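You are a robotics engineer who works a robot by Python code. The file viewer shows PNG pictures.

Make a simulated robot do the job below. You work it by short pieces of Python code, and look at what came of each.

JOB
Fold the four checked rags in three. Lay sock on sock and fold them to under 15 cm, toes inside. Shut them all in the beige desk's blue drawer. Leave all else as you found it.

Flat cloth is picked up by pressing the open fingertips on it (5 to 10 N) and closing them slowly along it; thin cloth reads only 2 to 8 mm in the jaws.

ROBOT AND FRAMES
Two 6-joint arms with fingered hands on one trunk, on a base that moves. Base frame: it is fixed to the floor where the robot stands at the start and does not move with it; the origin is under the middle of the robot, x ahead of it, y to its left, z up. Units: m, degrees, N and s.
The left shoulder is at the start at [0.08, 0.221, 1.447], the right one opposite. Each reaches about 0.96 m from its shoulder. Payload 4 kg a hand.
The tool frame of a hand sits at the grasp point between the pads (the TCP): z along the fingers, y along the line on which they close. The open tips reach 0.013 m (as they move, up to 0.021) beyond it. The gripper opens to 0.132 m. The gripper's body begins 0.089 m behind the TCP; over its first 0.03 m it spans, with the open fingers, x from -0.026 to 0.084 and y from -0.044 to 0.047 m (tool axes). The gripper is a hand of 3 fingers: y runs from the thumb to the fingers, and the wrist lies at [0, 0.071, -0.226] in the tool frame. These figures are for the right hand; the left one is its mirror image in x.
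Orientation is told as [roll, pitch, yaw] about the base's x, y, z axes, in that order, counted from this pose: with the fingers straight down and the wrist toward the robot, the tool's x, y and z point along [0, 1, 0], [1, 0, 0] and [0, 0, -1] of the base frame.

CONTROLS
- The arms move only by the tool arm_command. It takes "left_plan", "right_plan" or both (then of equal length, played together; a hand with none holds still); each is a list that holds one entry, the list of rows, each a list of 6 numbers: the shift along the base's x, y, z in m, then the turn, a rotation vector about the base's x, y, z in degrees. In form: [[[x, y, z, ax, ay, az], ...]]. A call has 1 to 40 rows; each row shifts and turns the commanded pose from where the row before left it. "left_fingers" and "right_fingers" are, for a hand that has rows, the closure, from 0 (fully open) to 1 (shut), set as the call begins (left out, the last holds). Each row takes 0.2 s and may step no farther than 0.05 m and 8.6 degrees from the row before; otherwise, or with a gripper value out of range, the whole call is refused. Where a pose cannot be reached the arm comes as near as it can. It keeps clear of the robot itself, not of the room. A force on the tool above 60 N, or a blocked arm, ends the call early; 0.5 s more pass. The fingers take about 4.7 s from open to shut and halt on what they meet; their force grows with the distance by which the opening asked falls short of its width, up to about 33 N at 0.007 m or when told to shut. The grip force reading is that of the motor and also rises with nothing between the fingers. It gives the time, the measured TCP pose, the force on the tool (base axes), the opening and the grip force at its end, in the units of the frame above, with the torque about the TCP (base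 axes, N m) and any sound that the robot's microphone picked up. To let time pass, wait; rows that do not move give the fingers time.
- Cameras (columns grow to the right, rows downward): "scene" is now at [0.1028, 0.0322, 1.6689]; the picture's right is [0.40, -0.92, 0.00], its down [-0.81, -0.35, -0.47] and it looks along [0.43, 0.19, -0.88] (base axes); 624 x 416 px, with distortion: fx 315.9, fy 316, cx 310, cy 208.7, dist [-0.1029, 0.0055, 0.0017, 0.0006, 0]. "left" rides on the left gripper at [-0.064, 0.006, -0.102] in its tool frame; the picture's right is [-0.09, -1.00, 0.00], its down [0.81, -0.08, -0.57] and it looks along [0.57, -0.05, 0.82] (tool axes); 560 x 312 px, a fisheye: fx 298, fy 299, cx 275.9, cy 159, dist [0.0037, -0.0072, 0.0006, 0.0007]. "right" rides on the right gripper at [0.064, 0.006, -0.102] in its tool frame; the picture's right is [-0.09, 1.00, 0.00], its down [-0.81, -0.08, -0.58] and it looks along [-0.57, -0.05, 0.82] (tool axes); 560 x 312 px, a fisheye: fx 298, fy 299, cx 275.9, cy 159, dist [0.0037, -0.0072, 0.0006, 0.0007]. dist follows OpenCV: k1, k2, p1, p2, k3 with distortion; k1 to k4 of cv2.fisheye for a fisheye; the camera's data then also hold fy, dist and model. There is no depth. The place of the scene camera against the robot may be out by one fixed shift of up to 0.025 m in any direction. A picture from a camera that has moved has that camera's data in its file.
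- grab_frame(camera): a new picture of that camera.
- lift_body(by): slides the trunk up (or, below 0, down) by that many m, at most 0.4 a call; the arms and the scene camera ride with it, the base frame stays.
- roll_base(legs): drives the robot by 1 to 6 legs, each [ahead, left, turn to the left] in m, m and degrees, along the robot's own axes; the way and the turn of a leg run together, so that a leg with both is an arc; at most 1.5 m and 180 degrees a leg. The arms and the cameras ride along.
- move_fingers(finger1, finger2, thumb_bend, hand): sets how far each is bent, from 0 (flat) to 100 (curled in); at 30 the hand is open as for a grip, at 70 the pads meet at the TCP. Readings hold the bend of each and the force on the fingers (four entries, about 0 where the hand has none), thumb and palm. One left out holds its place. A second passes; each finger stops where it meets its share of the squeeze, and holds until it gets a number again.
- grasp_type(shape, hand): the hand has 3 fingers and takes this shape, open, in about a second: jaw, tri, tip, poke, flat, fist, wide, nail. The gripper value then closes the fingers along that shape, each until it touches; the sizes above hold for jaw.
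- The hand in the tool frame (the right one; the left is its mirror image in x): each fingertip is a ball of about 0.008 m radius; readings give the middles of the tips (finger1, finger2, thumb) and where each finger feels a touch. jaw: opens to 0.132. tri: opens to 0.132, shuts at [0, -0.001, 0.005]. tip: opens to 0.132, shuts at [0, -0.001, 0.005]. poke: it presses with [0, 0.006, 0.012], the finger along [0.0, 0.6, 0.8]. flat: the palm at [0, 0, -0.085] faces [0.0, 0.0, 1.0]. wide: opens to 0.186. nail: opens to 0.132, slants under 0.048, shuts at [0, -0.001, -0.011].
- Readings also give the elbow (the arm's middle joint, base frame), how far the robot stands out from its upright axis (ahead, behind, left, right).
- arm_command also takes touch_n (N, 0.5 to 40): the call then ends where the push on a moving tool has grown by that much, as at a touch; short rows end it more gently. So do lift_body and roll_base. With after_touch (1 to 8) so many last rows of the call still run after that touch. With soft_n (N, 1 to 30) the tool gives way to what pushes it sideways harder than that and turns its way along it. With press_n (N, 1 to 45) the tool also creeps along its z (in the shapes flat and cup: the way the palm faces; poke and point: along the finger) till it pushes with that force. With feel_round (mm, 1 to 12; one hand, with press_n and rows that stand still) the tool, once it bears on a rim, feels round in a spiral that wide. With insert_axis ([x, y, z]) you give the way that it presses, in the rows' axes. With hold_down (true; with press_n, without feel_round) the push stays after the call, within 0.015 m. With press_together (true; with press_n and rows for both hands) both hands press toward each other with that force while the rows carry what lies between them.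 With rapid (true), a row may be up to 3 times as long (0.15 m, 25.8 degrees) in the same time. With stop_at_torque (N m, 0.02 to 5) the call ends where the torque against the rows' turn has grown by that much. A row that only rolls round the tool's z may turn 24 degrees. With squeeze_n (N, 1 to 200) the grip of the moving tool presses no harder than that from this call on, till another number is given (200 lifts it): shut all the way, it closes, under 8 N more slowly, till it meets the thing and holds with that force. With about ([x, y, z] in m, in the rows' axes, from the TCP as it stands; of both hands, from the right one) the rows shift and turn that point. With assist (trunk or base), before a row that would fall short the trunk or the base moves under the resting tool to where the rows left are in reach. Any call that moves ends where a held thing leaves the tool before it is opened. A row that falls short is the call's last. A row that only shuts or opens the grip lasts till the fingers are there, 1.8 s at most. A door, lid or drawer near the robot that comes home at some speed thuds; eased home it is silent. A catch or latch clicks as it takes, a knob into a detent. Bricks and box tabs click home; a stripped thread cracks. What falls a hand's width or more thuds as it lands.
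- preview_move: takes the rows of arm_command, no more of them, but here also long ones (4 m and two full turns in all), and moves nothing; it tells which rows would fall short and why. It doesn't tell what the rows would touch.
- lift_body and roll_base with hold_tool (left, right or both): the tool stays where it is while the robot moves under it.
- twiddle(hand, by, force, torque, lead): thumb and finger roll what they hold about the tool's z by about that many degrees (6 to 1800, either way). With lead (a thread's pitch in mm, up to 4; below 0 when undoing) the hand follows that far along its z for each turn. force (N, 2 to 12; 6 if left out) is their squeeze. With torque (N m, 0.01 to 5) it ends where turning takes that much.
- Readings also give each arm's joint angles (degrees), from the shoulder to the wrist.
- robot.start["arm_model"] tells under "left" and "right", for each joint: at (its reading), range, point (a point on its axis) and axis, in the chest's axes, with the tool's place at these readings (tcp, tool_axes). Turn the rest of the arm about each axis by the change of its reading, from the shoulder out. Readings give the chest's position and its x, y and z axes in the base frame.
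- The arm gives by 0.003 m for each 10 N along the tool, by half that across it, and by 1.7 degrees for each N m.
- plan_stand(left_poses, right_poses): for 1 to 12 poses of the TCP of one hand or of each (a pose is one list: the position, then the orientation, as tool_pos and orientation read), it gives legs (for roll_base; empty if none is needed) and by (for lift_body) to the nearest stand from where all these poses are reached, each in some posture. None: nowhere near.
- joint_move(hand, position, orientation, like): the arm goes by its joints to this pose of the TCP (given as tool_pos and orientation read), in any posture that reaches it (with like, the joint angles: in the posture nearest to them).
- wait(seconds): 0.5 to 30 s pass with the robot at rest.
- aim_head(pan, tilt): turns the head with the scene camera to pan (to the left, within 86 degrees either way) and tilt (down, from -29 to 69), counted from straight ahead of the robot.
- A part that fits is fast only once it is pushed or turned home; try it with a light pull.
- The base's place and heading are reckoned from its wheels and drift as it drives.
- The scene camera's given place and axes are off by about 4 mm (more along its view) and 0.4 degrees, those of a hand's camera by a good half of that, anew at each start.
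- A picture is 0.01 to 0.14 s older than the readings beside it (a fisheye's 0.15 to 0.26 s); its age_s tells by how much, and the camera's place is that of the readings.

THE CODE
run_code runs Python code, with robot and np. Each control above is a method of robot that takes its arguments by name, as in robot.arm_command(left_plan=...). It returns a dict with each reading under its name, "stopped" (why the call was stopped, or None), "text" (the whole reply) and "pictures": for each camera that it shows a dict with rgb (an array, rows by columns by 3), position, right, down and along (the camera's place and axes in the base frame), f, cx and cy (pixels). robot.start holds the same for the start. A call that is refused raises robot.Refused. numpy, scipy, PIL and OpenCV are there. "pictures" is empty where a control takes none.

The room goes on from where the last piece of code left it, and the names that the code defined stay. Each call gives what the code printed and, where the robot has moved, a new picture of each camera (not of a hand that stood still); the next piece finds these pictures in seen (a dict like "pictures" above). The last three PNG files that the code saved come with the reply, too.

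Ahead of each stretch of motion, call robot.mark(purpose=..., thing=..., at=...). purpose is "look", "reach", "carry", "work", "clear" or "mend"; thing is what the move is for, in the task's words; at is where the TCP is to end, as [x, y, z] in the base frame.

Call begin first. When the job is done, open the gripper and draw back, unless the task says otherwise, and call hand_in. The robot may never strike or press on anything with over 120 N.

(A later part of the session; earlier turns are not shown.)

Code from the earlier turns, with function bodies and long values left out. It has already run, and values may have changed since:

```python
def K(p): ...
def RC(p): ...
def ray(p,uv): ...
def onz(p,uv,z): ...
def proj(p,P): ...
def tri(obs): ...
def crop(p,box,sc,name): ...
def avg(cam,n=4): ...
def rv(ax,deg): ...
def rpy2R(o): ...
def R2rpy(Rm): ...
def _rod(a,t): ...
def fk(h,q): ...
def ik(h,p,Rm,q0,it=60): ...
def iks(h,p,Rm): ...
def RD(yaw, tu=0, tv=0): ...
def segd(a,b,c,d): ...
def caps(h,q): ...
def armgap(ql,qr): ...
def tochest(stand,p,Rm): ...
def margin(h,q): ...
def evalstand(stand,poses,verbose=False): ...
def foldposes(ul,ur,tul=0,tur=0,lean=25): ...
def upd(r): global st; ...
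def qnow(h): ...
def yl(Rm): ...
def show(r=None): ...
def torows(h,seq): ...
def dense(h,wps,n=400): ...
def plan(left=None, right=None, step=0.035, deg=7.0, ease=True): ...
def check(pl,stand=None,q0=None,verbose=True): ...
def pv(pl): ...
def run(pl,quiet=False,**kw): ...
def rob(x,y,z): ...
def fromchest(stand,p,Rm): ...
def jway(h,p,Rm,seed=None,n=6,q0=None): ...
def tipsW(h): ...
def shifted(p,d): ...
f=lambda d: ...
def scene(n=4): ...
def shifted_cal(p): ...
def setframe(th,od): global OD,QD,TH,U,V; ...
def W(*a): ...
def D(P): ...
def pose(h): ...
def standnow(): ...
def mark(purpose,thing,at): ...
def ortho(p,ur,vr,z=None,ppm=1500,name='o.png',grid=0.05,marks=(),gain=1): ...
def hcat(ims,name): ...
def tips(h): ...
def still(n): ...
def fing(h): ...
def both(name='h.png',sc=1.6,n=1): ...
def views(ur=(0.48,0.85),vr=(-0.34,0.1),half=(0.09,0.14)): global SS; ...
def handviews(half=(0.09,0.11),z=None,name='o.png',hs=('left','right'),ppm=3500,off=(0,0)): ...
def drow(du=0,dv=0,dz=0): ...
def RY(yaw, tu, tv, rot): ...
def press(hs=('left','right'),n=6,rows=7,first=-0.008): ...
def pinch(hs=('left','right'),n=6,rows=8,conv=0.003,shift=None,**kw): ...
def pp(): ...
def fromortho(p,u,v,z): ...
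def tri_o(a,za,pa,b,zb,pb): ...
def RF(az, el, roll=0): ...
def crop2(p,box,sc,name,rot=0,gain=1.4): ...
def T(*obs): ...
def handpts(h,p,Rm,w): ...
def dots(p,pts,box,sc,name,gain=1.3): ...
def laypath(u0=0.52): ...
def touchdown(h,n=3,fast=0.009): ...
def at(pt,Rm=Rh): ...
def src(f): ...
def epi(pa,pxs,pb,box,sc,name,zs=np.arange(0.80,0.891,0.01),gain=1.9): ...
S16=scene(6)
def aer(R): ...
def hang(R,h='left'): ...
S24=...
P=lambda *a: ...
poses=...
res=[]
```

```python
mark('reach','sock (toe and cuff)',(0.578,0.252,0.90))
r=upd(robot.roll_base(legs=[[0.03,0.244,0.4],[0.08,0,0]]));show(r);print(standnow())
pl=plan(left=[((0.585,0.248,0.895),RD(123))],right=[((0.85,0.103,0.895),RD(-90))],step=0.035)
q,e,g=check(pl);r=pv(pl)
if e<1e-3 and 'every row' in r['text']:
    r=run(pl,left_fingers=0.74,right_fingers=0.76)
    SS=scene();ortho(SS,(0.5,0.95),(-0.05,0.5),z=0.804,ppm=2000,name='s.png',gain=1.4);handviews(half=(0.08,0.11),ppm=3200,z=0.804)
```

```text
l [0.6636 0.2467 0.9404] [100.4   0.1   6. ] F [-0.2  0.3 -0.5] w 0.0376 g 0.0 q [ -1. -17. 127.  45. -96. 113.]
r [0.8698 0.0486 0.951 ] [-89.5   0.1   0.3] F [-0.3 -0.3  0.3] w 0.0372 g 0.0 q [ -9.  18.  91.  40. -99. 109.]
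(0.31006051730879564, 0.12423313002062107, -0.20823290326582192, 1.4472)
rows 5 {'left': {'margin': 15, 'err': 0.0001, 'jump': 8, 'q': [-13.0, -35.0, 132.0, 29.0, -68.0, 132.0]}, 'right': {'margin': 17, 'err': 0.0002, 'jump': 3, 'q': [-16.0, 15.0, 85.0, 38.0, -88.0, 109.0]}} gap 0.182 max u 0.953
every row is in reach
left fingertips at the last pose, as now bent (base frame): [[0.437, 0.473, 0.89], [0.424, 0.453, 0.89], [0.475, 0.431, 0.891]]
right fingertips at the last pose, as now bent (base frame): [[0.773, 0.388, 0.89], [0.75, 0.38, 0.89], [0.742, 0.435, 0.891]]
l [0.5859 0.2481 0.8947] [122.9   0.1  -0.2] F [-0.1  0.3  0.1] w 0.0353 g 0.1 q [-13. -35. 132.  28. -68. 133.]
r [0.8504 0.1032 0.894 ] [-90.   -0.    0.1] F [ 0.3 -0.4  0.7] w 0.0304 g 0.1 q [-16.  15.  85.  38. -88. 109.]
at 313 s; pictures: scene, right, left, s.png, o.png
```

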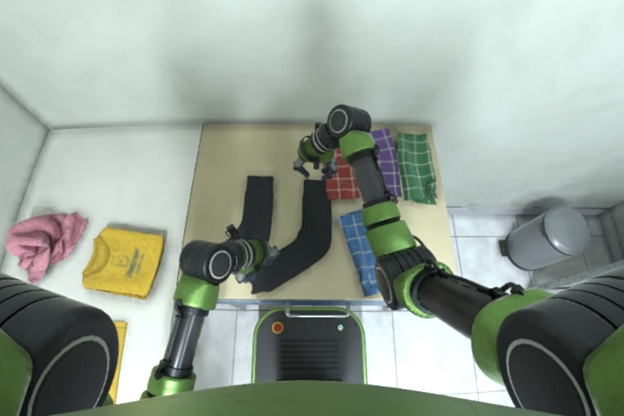

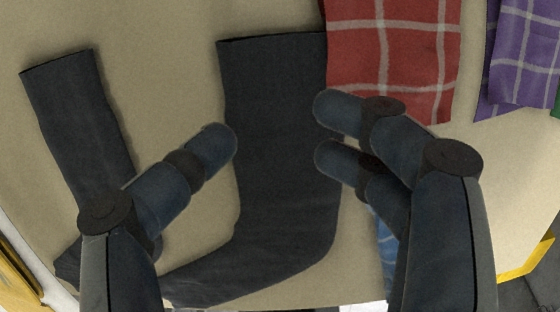

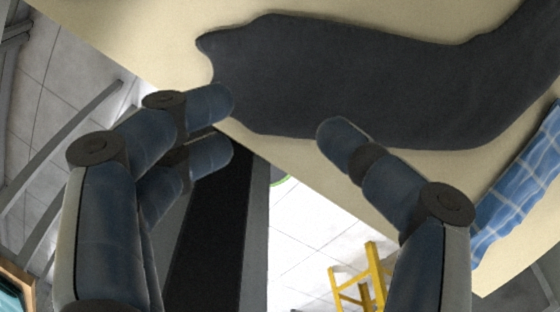

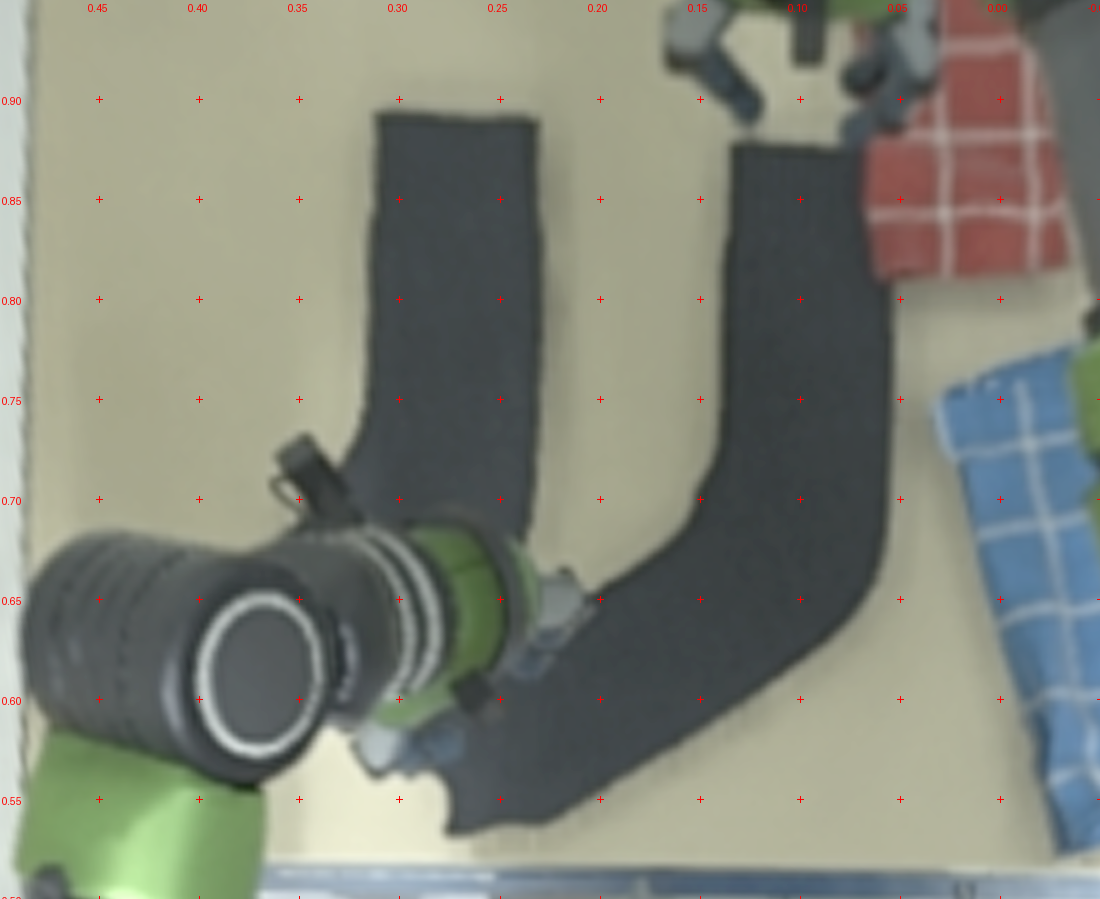

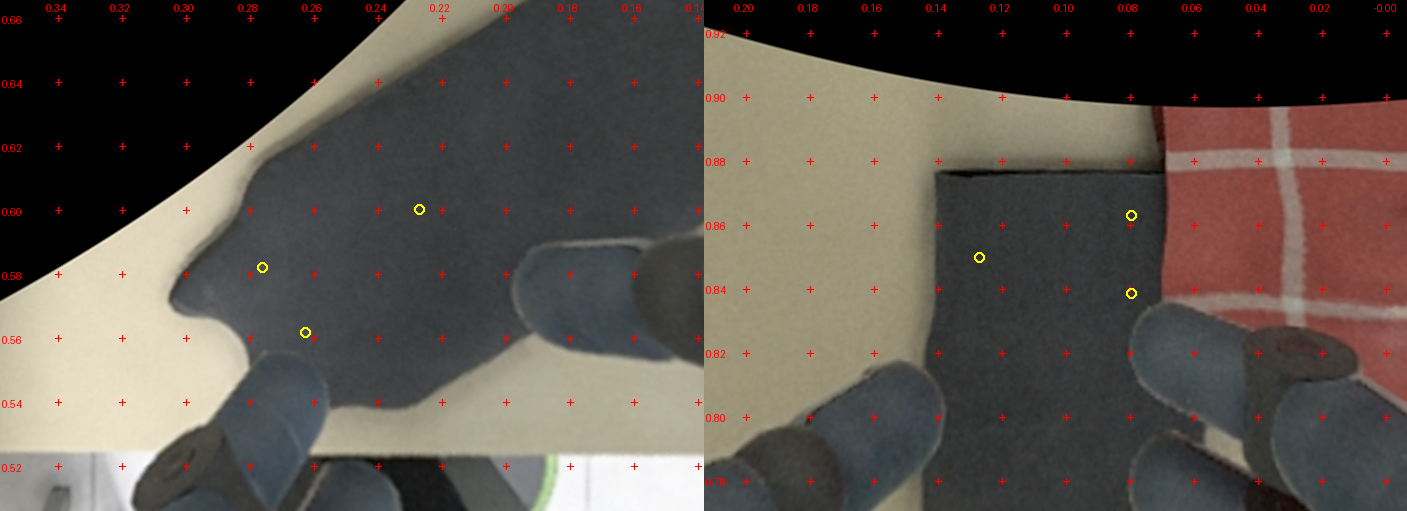

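```python
pl=plan(left=[((0.583,0.248,0.833),RD(123))],right=[((0.850,0.106,0.833),RD(-90))],step=0.03)
r=run(pl,quiet=True)
r=press(first=-0.010)
mark('work','sock (pinch toe and cuff)',(0.583,0.248,0.816))
r=pinch(conv=0,squeeze_n=10)
Lw=avg('left',3);Rw=avg('right',3)
crop2(Lw,(100,0,460,260),3,'a.png',gain=2.2);crop2(Rw,(100,0,460,260),3,'b.png',gain=2.2)
```

```text
l [0.583  0.2478 0.816 ] [123.  -0.  -0.] F [-1.1  0.8  7.6] w 0.033 g 0.1 q [-14. -34. 118.  32. -57. 126.]
r [0.8502 0.1057 0.8159] [-89.9  -0.1   0.2] F [-0.6 -0.7  6. ] w 0.0315 g 0.1 q [-16.  16.  71.  39. -77. 100.]
l [0.5835 0.2472 0.8164] [123.   -0.3   0.1] F [0.8 0.1 6.1] w 0.0 g 9.8 q [-14. -34. 118.  32. -57. 126.]
r [0.8504 0.1061 0.8167] [-89.9  -0.1  -0. ] F [0.2 0.2 5.9] w 0.0 g 9.9 q [-16.  16.  71.  39. -78. 100.]
at 320 s; pictures: scene, right, left, a.png, b.png
```

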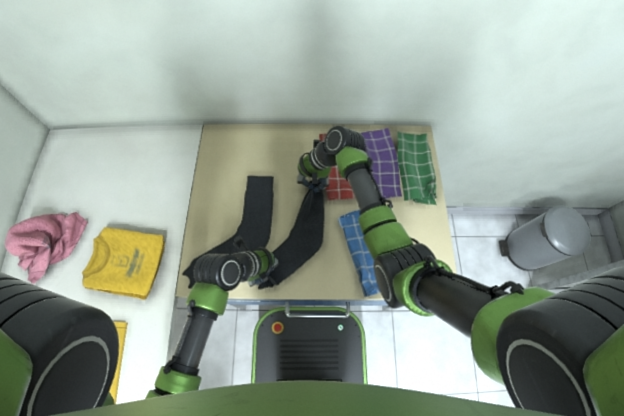

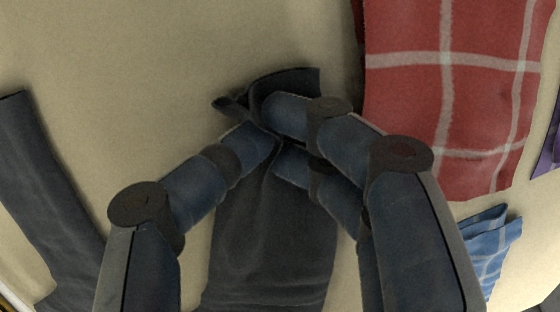

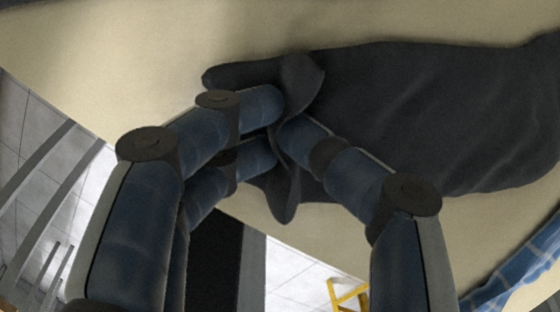

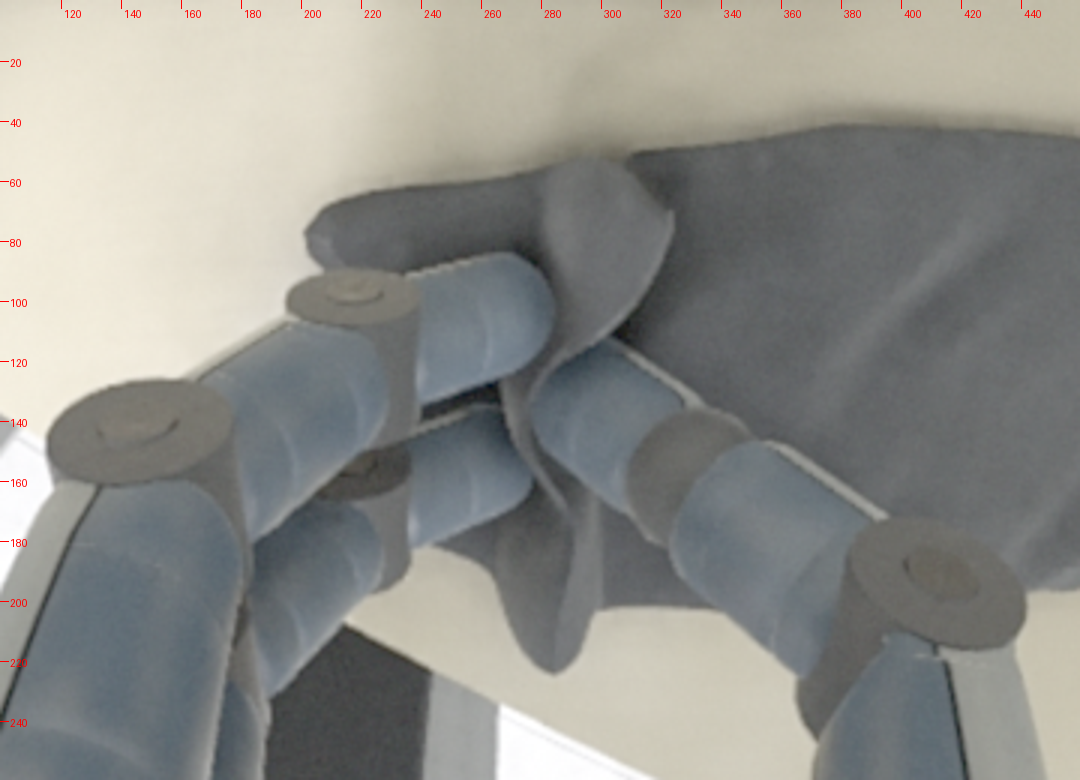

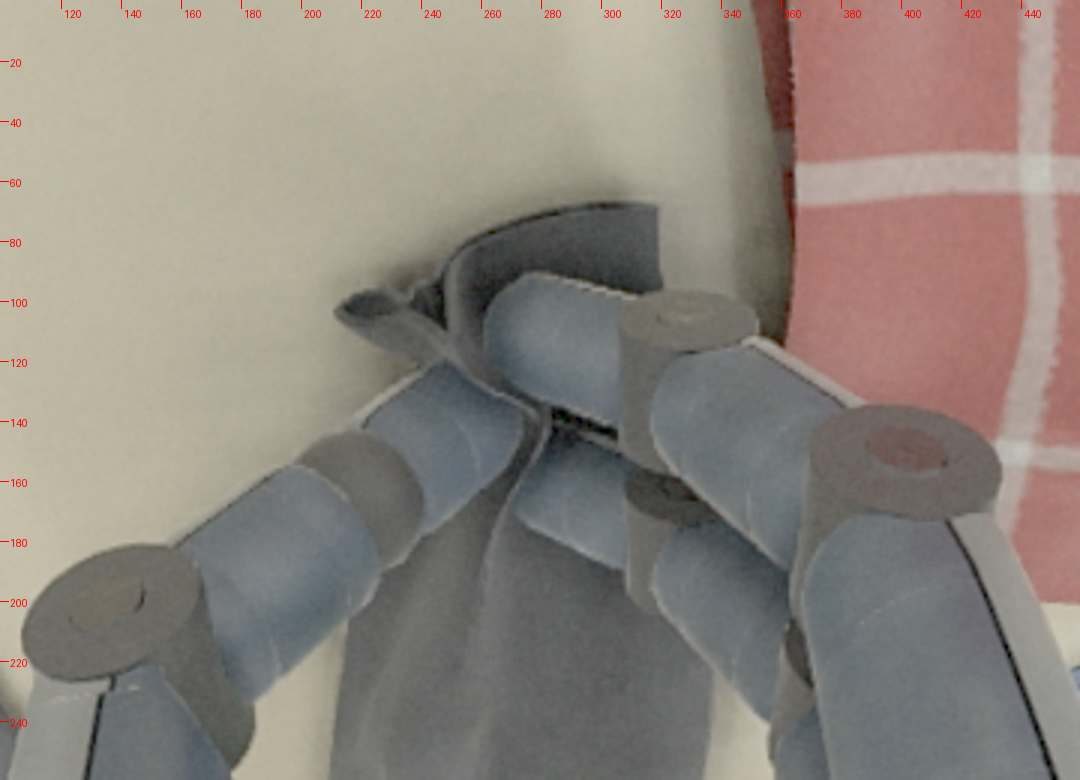

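```python
l0=P(0.583,0.248,0);r0=P(0.850,0.106,0)
def two(offs,RL=RD(123),RR=RD(-90),step=0.03):
    return plan(left=[(l0+o,RL) for o in offs],right=[(r0+o,RR) for o in offs],step=step)
mark('carry','sock (onto the other sock)',(0.597,0.425,0.822))
pl=two([P(-0.004,0.008,0.865),P(-0.014,0.035,0.908),P(-0.022,0.075,0.92)])
q,e,g=check(pl);r=pv(pl)
if e<1e-3 and 'every row' in r['text']:
    r=run(pl)
    SS=scene();ortho(SS,(0.5,0.95),(0.05,0.5),z=0.802,ppm=2200,name='s.png',gain=1.8,grid=0.02)
```

```text
rows 6 {'left': {'margin': 10, 'err': 0.0, 'jump': 11, 'q': [16.0, -39.0, 137.0, 38.0, -86.0, 109.0]}, 'right': {'margin': 28, 'err': 0.0, 'jump': 5, 'q': [-25.0, 17.0, 87.0, 36.0, -85.0, 118.0]}} gap 0.191 max u 0.936
left hand would fall short: row 6 (row 6: the arm would meet the robot's body; short by 0.015 m and 0.0 degrees; no clear posture reaches the last pose from here; it does with the base 0.071 m ahead and 0.071 to the left; it does with the tool turned by [-2.0, 15.0, 0.0] degrees about the base axes; with assist the robot looks for a place from which the rows are in reach)
left fingertips at the last pose, as now bent (base frame): [[0.404, 0.522, 0.911], [0.39, 0.502, 0.912], [0.408, 0.504, 0.912]]
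right fingertips at the last pose, as now bent (base frame): [[0.715, 0.473, 0.911], [0.692, 0.464, 0.911], [0.699, 0.481, 0.912]]
at 320 s; pictures: scene
```

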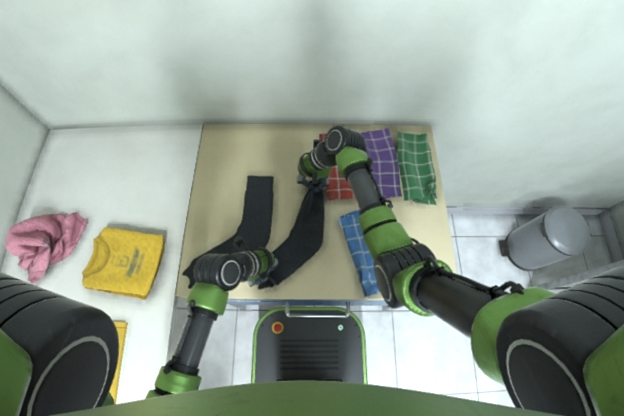

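```python
RLs=[RD(123,5,3),RD(123,10,6),RD(123,13,8),RD(123,12,8),RD(123,8,8)]
offs=[P(-0.002,0.008,0.865),P(-0.010,0.035,0.908),P(-0.018,0.075,0.92),P(0.0,0.14,0.885),P(0.0135,0.1765,0.824)]
pl=plan(left=[(l0+o,R) for o,R in zip(offs,RLs)],right=[(r0+o,RD(-90)) for o in offs],step=0.03)
q,e,g=check(pl);r=pv(pl)
if e<1e-3 and 'every row' in r['text']:
    pl=plan(left=[(l0+o,R) for o,R in zip(offs[:3],RLs)],right=[(r0+o,RD(-90)) for o in offs[:3]],step=0.03)
    r=run(pl)
    SS=scene();ortho(SS,(0.5,0.95),(0.05,0.5),z=0.802,ppm=2200,name='s.png',gain=1.8,grid=0.02)
```

```text
rows 11 {'left': {'margin': 6, 'err': 0.0, 'jump': 10, 'q': [41.0, -18.0, 108.0, 42.0, -104.0, 91.0]}, 'right': {'margin': 28, 'err': 0.0001, 'jump': 10, 'q': [-33.0, 34.0, 44.0, 39.0, -60.0, 109.0]}} gap 0.195 max u 0.949
left hand would fall short: row 5, 6, 7, 8, 9, 10, 11 (row 5: the arm would meet the robot's body; short by 0.011 m and 1.0 degrees; another posture of the arm reaches the last pose; with assist the robot looks for a place from which the rows are in reach)
left fingertips at the last pose, as now bent (base frame): [[0.399, 0.628, 0.812], [0.385, 0.609, 0.818], [0.404, 0.61, 0.816]]
right fingertips at the last pose, as now bent (base frame): [[0.711, 0.58, 0.815], [0.688, 0.572, 0.815], [0.695, 0.588, 0.816]]
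at 320 s; pictures: scene
```

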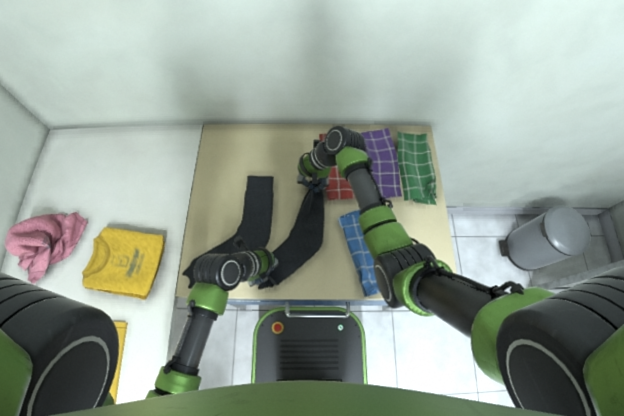

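```python
def elbows(pl,h='left',stand=None,q0=None):
    stand=stand or standnow();q=qnow(h) if q0 is None else q0;out=[]
    for p,R in pl[h]:
        q,e=ik(h,*tochest(stand,p,R),q);out.append((q[:3].round().tolist(),fk(h,q)[2][2].round(3).tolist()))
    return out
for x in elbows(pl): print(x)
pl0=two([P(-0.004,0.008,0.865),P(-0.014,0.035,0.908),P(-0.022,0.075,0.92)])
print()
for x in elbows(pl0): print(x)
for s in [(0.31,0.124,10,1.447),(0.29,0.124,12,1.447),(0.27,0.124,14,1.447)]:
    print(s);pl1=two(offs)
    for x in elbows(pl1,stand=s): print('  ',x)
    check(pl1,stand=s)
```

```text
([-11.0, -34.0, 120.0], [-0.093, 0.255, -0.333])
([-6.0, -33.0, 125.0], [-0.091, 0.239, -0.336])
([-1.0, -32.0, 128.0], [-0.086, 0.222, -0.339])
([7.0, -30.0, 131.0], [-0.077, 0.2, -0.343])
([17.0, -29.0, 131.0], [-0.062, 0.178, -0.347])
([24.0, -26.0, 129.0], [-0.042, 0.165, -0.352])
([30.0, -24.0, 125.0], [-0.023, 0.162, -0.358])
([34.0, -21.0, 121.0], [-0.005, 0.164, -0.363])
([37.0, -20.0, 116.0], [0.006, 0.165, -0.366])
([40.0, -18.0, 111.0], [0.015, 0.167, -0.368])
([41.0, -18.0, 108.0], [0.019, 0.169, -0.368])

([-13.0, -34.0, 121.0], [-0.097, 0.261, -0.331])
([-11.0, -36.0, 126.0], [-0.105, 0.256, -0.327])
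([-8.0, -37.0, 131.0], [-0.115, 0.246, -0.323])
([-1.0, -38.0, 135.0], [-0.124, 0.223, -0.318])
([10.0, -39.0, 137.0], [-0.124, 0.184, -0.315])
([16.0, -39.0, 137.0], [-0.119, 0.163, -0.316])
(0.31, 0.124, 10, 1.447)
   ([-23.0, -28.0, 117.0], [-0.051, 0.277, -0.349])
   ([-22.0, -29.0, 122.0], [-0.057, 0.274, -0.347])
   ([-19.0, -29.0, 127.0], [-0.065, 0.269, -0.345])
   ([-13.0, -30.0, 132.0], [-0.075, 0.257, -0.342])
   ([-5.0, -31.0, 134.0], [-0.084, 0.234, -0.34])
   ([4.0, -30.0, 133.0], [-0.078, 0.209, -0.343])
   ([10.0, -28.0, 129.0], [-0.062, 0.194, -0.349])
   ([15.0, -26.0, 125.0], [-0.045, 0.186, -0.354])
   ([19.0, -23.0, 120.0], [-0.029, 0.183, -0.359])
   ([21.0, -22.0, 114.0], [-0.017, 0.183, -0.363])
   ([22.0, -21.0, 111.0], [-0.011, 0.184, -0.364])
rows 11 {'left': {'margin': 13, 'err': 0.0002, 'jump': 10, 'q': [22.0, -21.0, 111.0, 40.0, -90.0, 91.0]}, 'right': {'margin': 26, 'err': 0.0, 'jump': 12, 'q': [-24.0, 24.0, 60.0, 36.0, -64.0, 113.0]}} gap 0.185 max u 0.949
(0.29, 0.124, 12, 1.447)
   ([-24.0, -23.0, 114.0], [-0.026, 0.267, -0.359])
   ([-23.0, -24.0, 120.0], [-0.031, 0.266, -0.358])
   ([-20.0, -25.0, 125.0], [-0.037, 0.262, -0.356])
   ([-15.0, -26.0, 129.0], [-0.045, 0.254, -0.354])
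   ([-8.0, -27.0, 131.0], [-0.054, 0.239, -0.352])
   ([-0.0, -26.0, 130.0], [-0.05, 0.221, -0.354])
   ([6.0, -24.0, 127.0], [-0.037, 0.209, -0.358])
   ([10.0, -21.0, 122.0], [-0.022, 0.202, -0.363])
   ([14.0, -20.0, 117.0], [-0.009, 0.199, -0.366])
   ([16.0, -18.0, 112.0], [0.003, 0.199, -0.368])
   ([16.0, -17.0, 109.0], [0.008, 0.199, -0.369])
rows 11 {'left': {'margin': 16, 'err': 0.0, 'jump': 11, 'q': [16.0, -17.0, 109.0, 40.0, -88.0, 95.0]}, 'right': {'margin': 26, 'err': 0.0, 'jump': 14, 'q': [-21.0, 26.0, 57.0, 37.0, -64.0, 112.0]}} gap 0.182 max u 0.949
(0.27, 0.124, 14, 1.447)
   ([-25.0, -19.0, 111.0], [-0.001, 0.257, -0.366])
   ([-24.0, -20.0, 117.0], [-0.004, 0.257, -0.366])
   ([-21.0, -20.0, 122.0], [-0.009, 0.254, -0.365])
   ([-17.0, -21.0, 126.0], [-0.016, 0.249, -0.363])
   ([-11.0, -22.0, 128.0], [-0.024, 0.239, -0.362])
   ([-4.0, -21.0, 127.0], [-0.021, 0.227, -0.363])
   ([2.0, -19.0, 123.0], [-0.01, 0.218, -0.366])
   ([6.0, -17.0, 119.0], [0.003, 0.213, -0.369])
   ([9.0, -16.0, 114.0], [0.015, 0.21, -0.371])
   ([11.0, -14.0, 108.0], [0.025, 0.21, -0.373])
   ([12.0, -13.0, 106.0], [0.03, 0.21, -0.373])
rows 11 {'left': {'margin': 19, 'err': 0.0, 'jump': 15, 'q': [12.0, -13.0, 106.0, 40.0, -87.0, 97.0]}, 'right': {'margin': 26, 'err': 0.0001, 'jump': 17, 'q': [-17.0, 28.0, 54.0, 38.0, -64.0, 110.0]}} gap 0.179 max u 0.949
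at 320 s; pictures: none, as the robot has not moved
```

```python
r=run(two([P(-0.002,0.006,0.852)]),quiet=True)
r=upd(robot.roll_base(legs=[[-0.025,0,13]],hold_tool='both'));show(r);print(r['stopped'],standnow())
offs=[P(-0.012,0.035,0.906),P(-0.02,0.075,0.92),P(0.0,0.14,0.885),P(0.0135,0.1765,0.824)]
pl=two(offs);q,e,g=check(pl);r=pv(pl)
if e<1e-3 and 'every row' in r['text']:
    r=run(two(offs[:2]))
    SS=scene();ortho(SS,(0.5,0.95),(0.05,0.5),z=0.802,ppm=2200,name='s.png',gain=1.8,grid=0.02)
```

```text
l [0.5811 0.2532 0.8493] [122.9   0.1  -0. ] F [-0.1  0.2 -0.2] w 0.0 g 9.9 q [-23. -23. 118.  30. -68. 129.]
r [0.8478 0.1081 0.8487] [-90.3   0.3   0.1] F [-0.4  0.5  0.5] w 0.0 g 10.0 q [ -2.  11.  84.  39. -84. 105.]
None (0.2862116110322063, 0.12230189481732336, 12.407662359722034, 1.4472)
rows 10 {'left': {'margin': 16, 'err': 0.0, 'jump': 7, 'q': [16.0, -16.0, 108.0, 40.0, -88.0, 95.0]}, 'right': {'margin': 26, 'err': 0.0, 'jump': 9, 'q': [-20.0, 27.0, 56.0, 37.0, -64.0, 111.0]}} gap 0.184 max u 0.949
every row is in reach
left fingertips at the last pose, as now bent (base frame): [[0.4, 0.629, 0.818], [0.387, 0.609, 0.819], [0.405, 0.611, 0.819]]
right fingertips at the last pose, as now bent (base frame): [[0.711, 0.581, 0.818], [0.689, 0.573, 0.818], [0.695, 0.589, 0.819]]
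l [0.5628 0.3233 0.9196] [122.9   0.2   0. ] F [ 0.1 -0.3  0.1] w 0.0 g 10.3 q [ -5. -26. 131.  36. -86. 119.]
r [0.8301 0.1817 0.9202] [-89.9  -0.    0.1] F [-0.1 -0.4  0.5] w 0.0 g 10.1 q [-12.  13.  93.  36. -88. 118.]
at 326 s; pictures: scene, right, left, s.png
```

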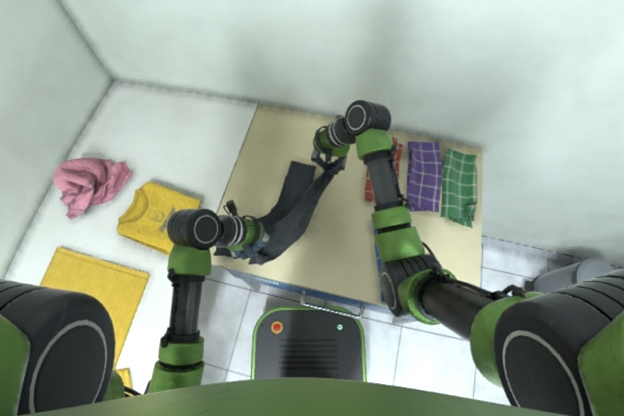

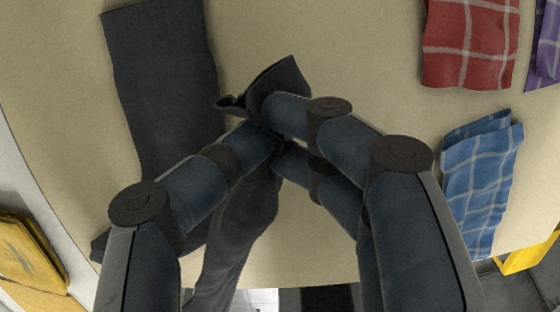

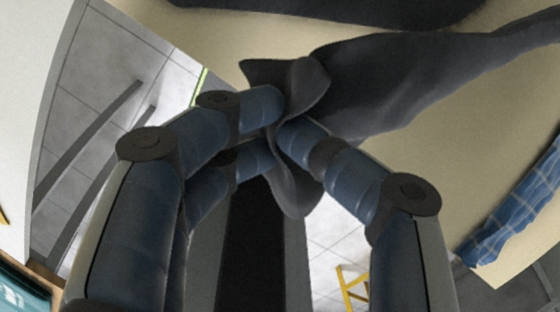

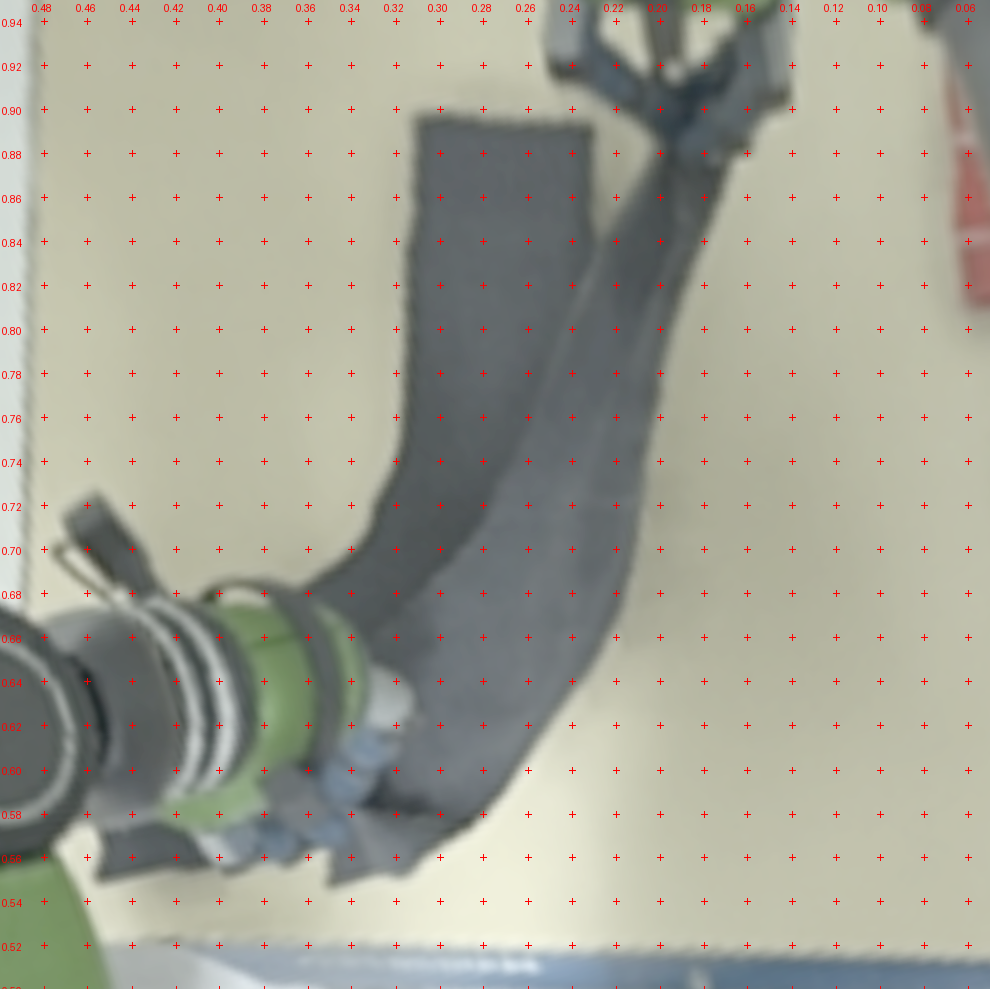

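```python
offs=[P(-0.02,0.105,0.918),P(0.0,0.148,0.885),P(0.011,0.171,0.85),P(0.0135,0.1765,0.823)]
dl=[P(0.002,-0.003,0),P(0.005,-0.007,0),P(0.007,-0.010,0),P(0.007,-0.010,0)]
pl=plan(left=[(l0+o+d,RD(123)) for o,d in zip(offs,dl)],right=[(r0+o,RD(-90)) for o in offs],step=0.022)
q,e,g=check(pl)
r=run(pl)
SS=scene();ortho(SS,(0.5,0.95),(0.1,0.5),z=0.804,ppm=2200,name='s.png',gain=1.9,grid=0.02)
Lw=avg('left',3);Rw=avg('right',3)
crop2(Lw,(0,0,560,312),2.4,'a.png',gain=2.2);crop2(Rw,(0,0,560,312),2.4,'b.png',gain=2.2)
```

```text
rows 9 {'left': {'margin': 16, 'err': 0.0002, 'jump': 5, 'q': [13.0, -16.0, 108.0, 40.0, -87.0, 97.0]}, 'right': {'margin': 28, 'err': 0.0002, 'jump': 6, 'q': [-20.0, 27.0, 56.0, 37.0, -64.0, 111.0]}} gap 0.200 max u 0.949
l [0.6036 0.4144 0.8229] [122.9  -0.1   0. ] F [0.2 0.2 0.1] w 0.0 g 10.2 q [ 13. -16. 108.  40. -86.  97.]
r [0.8636 0.282  0.8228] [-89.8  -0.1   0.1] F [-0.4 -0.5  0.9] w 0.0 g 10.0 q [-20.  26.  57.  37. -64. 111.]
at 328 s; pictures: scene, right, left, s.png, a.png, b.png
```

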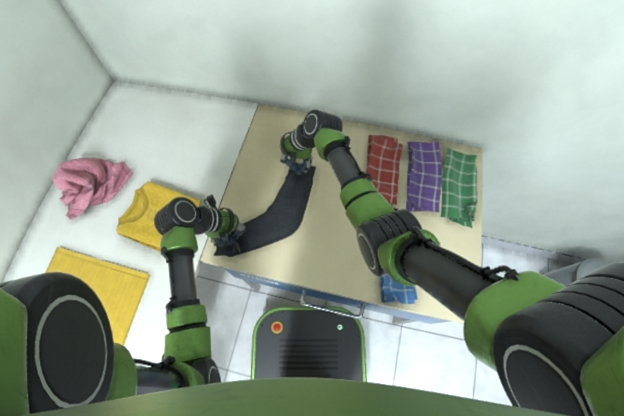

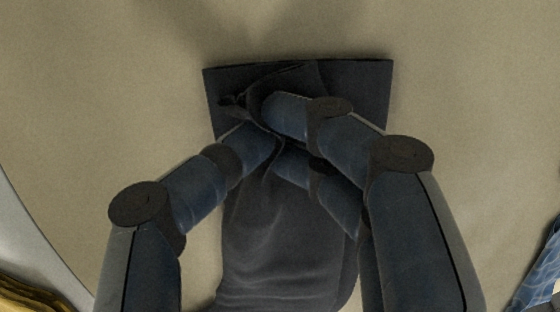

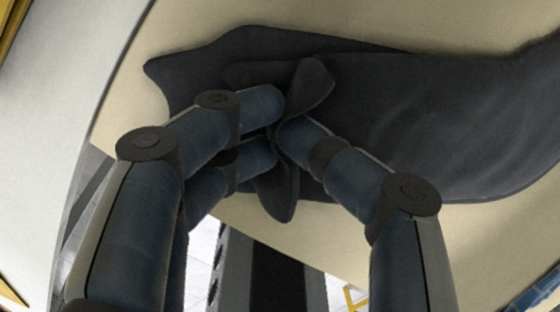

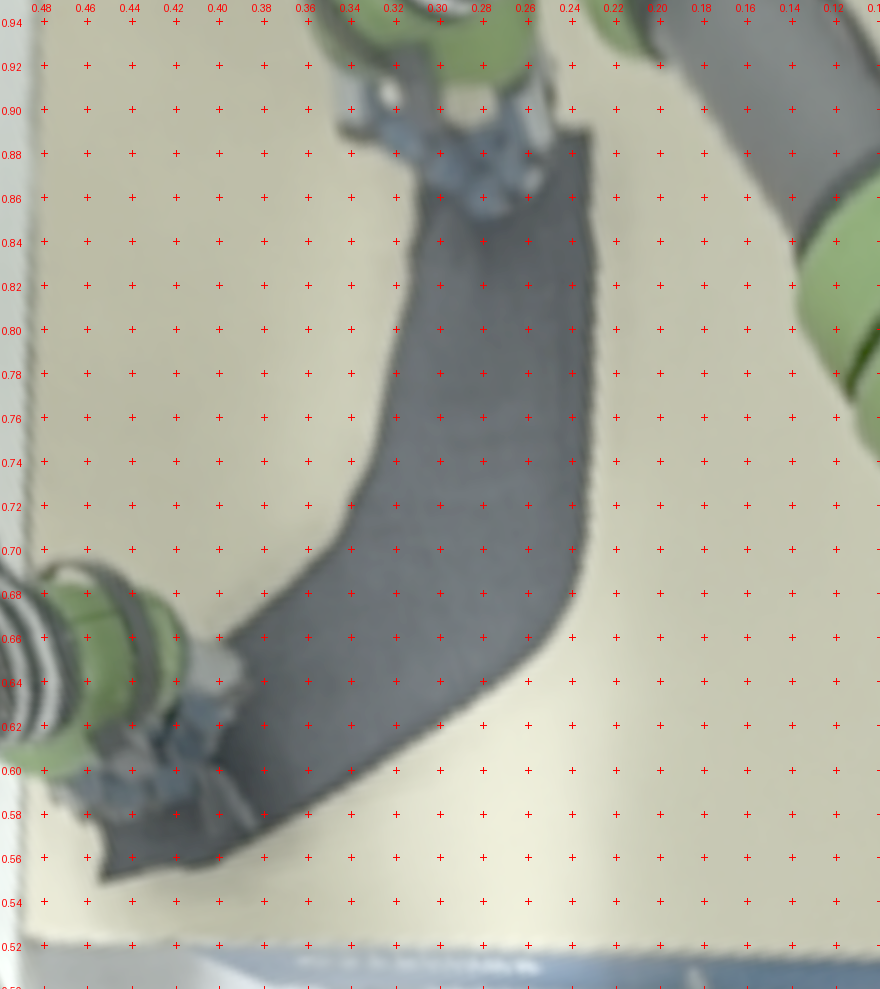

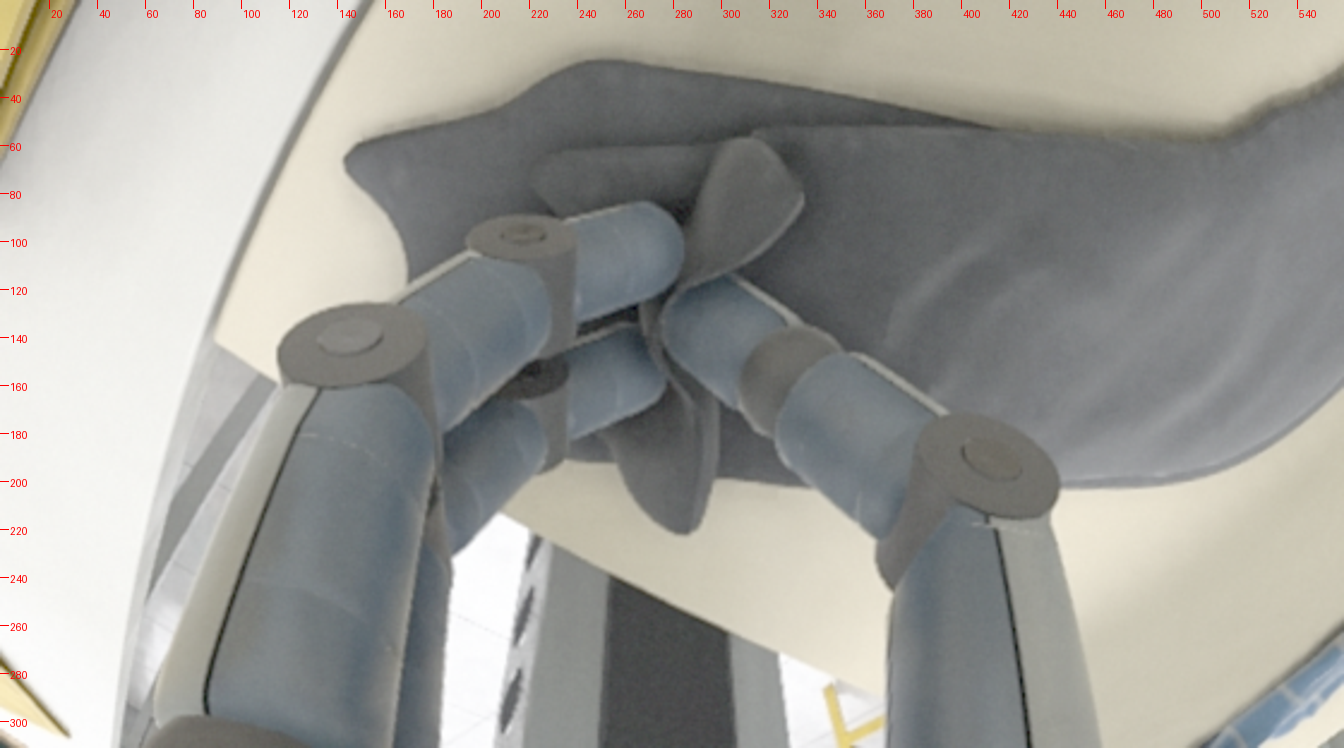

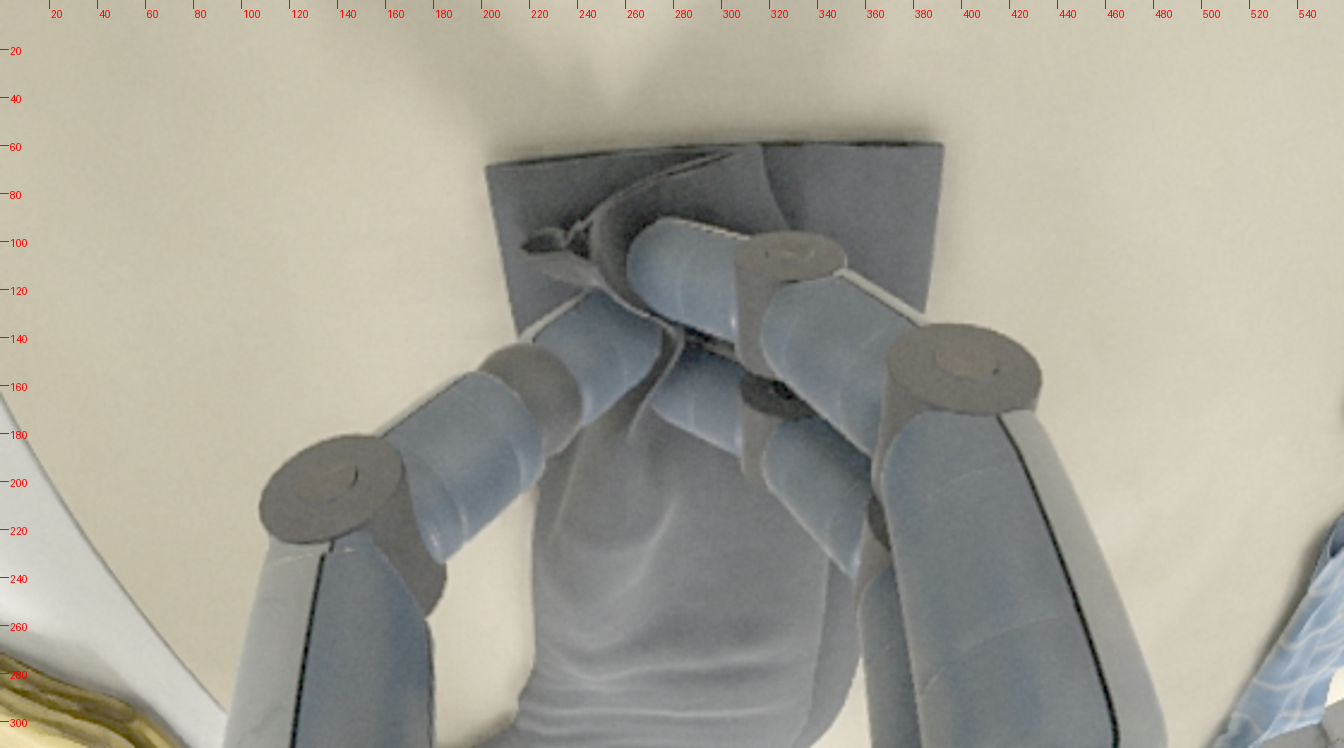

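```python
mark('clear','sock',(0.597,0.425,0.86))
f=np.array([np.cos(np.radians(123)),np.sin(np.radians(123)),0])
rl=[drow(*(f*0.002+P(0,0,-0.002))),drow(*(f*0.003+P(0,0,-0.001))),drow(*(f*0.003)),drow(*(f*0.003)),drow(*(f*0.002)),drow(dz=0.006)]
rr=[drow(dz=-0.002),drow(dz=-0.001),drow(0,-0.001,0),drow(0,-0.001,0),drow(),drow(dz=0.006)]
r=upd(robot.arm_command(left_plan=[rl],right_plan=[rr],left_fingers=0.735,right_fingers=0.735));show(r)
pl=plan(left=[((0.607,0.41,0.875),RD(120))],right=[((0.85,0.262,0.875),RD(-90))],step=0.03)
r=run(pl)
SS=scene();ortho(SS,(0.5,0.95),(0.1,0.5),z=0.804,ppm=2200,name='s.png',gain=1.9,grid=0.02)
Lw=avg('left',3);Rw=avg('right',3)
ortho(Lw,(0.52,0.72),(0.26,0.50),z=0.805,ppm=4000,name='a.png',gain=2.2,grid=0.02,marks=tips('left'))
ortho(Rw,(0.62,0.92),(0.18,0.40),z=0.805,ppm=3600,name='b.png',gain=2.2,grid=0.02,marks=tips('right'))
```

```text
l [0.5968 0.4254 0.8254] [122.9  -0.2  -0. ] F [-0.1  0.2 -0.3] w 0.0359 g 0.1 q [ 16. -16. 109.  40. -88.  95.]
r [0.8634 0.2799 0.825 ] [-89.8  -0.1   0.1] F [ 0.2  0.  -0.1] w 0.0365 g 0.1 q [-20.  26.  58.  37. -65. 112.]
l [0.6066 0.41   0.8753] [120.3   0.2   0. ] F [-0.5  0.2 -0.5] w 0.0359 g 0.0 q [ 12. -15. 116.  40. -94. 101.]
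r [0.85   0.2621 0.8754] [-90.3   0.1  -0.3] F [-0.2  0.1  0.2] w 0.0365 g 0.1 q [-19.  21.  74.  35. -74. 118.]
at 331 s; pictures: scene, right, left, s.png, a.png, b.png
```

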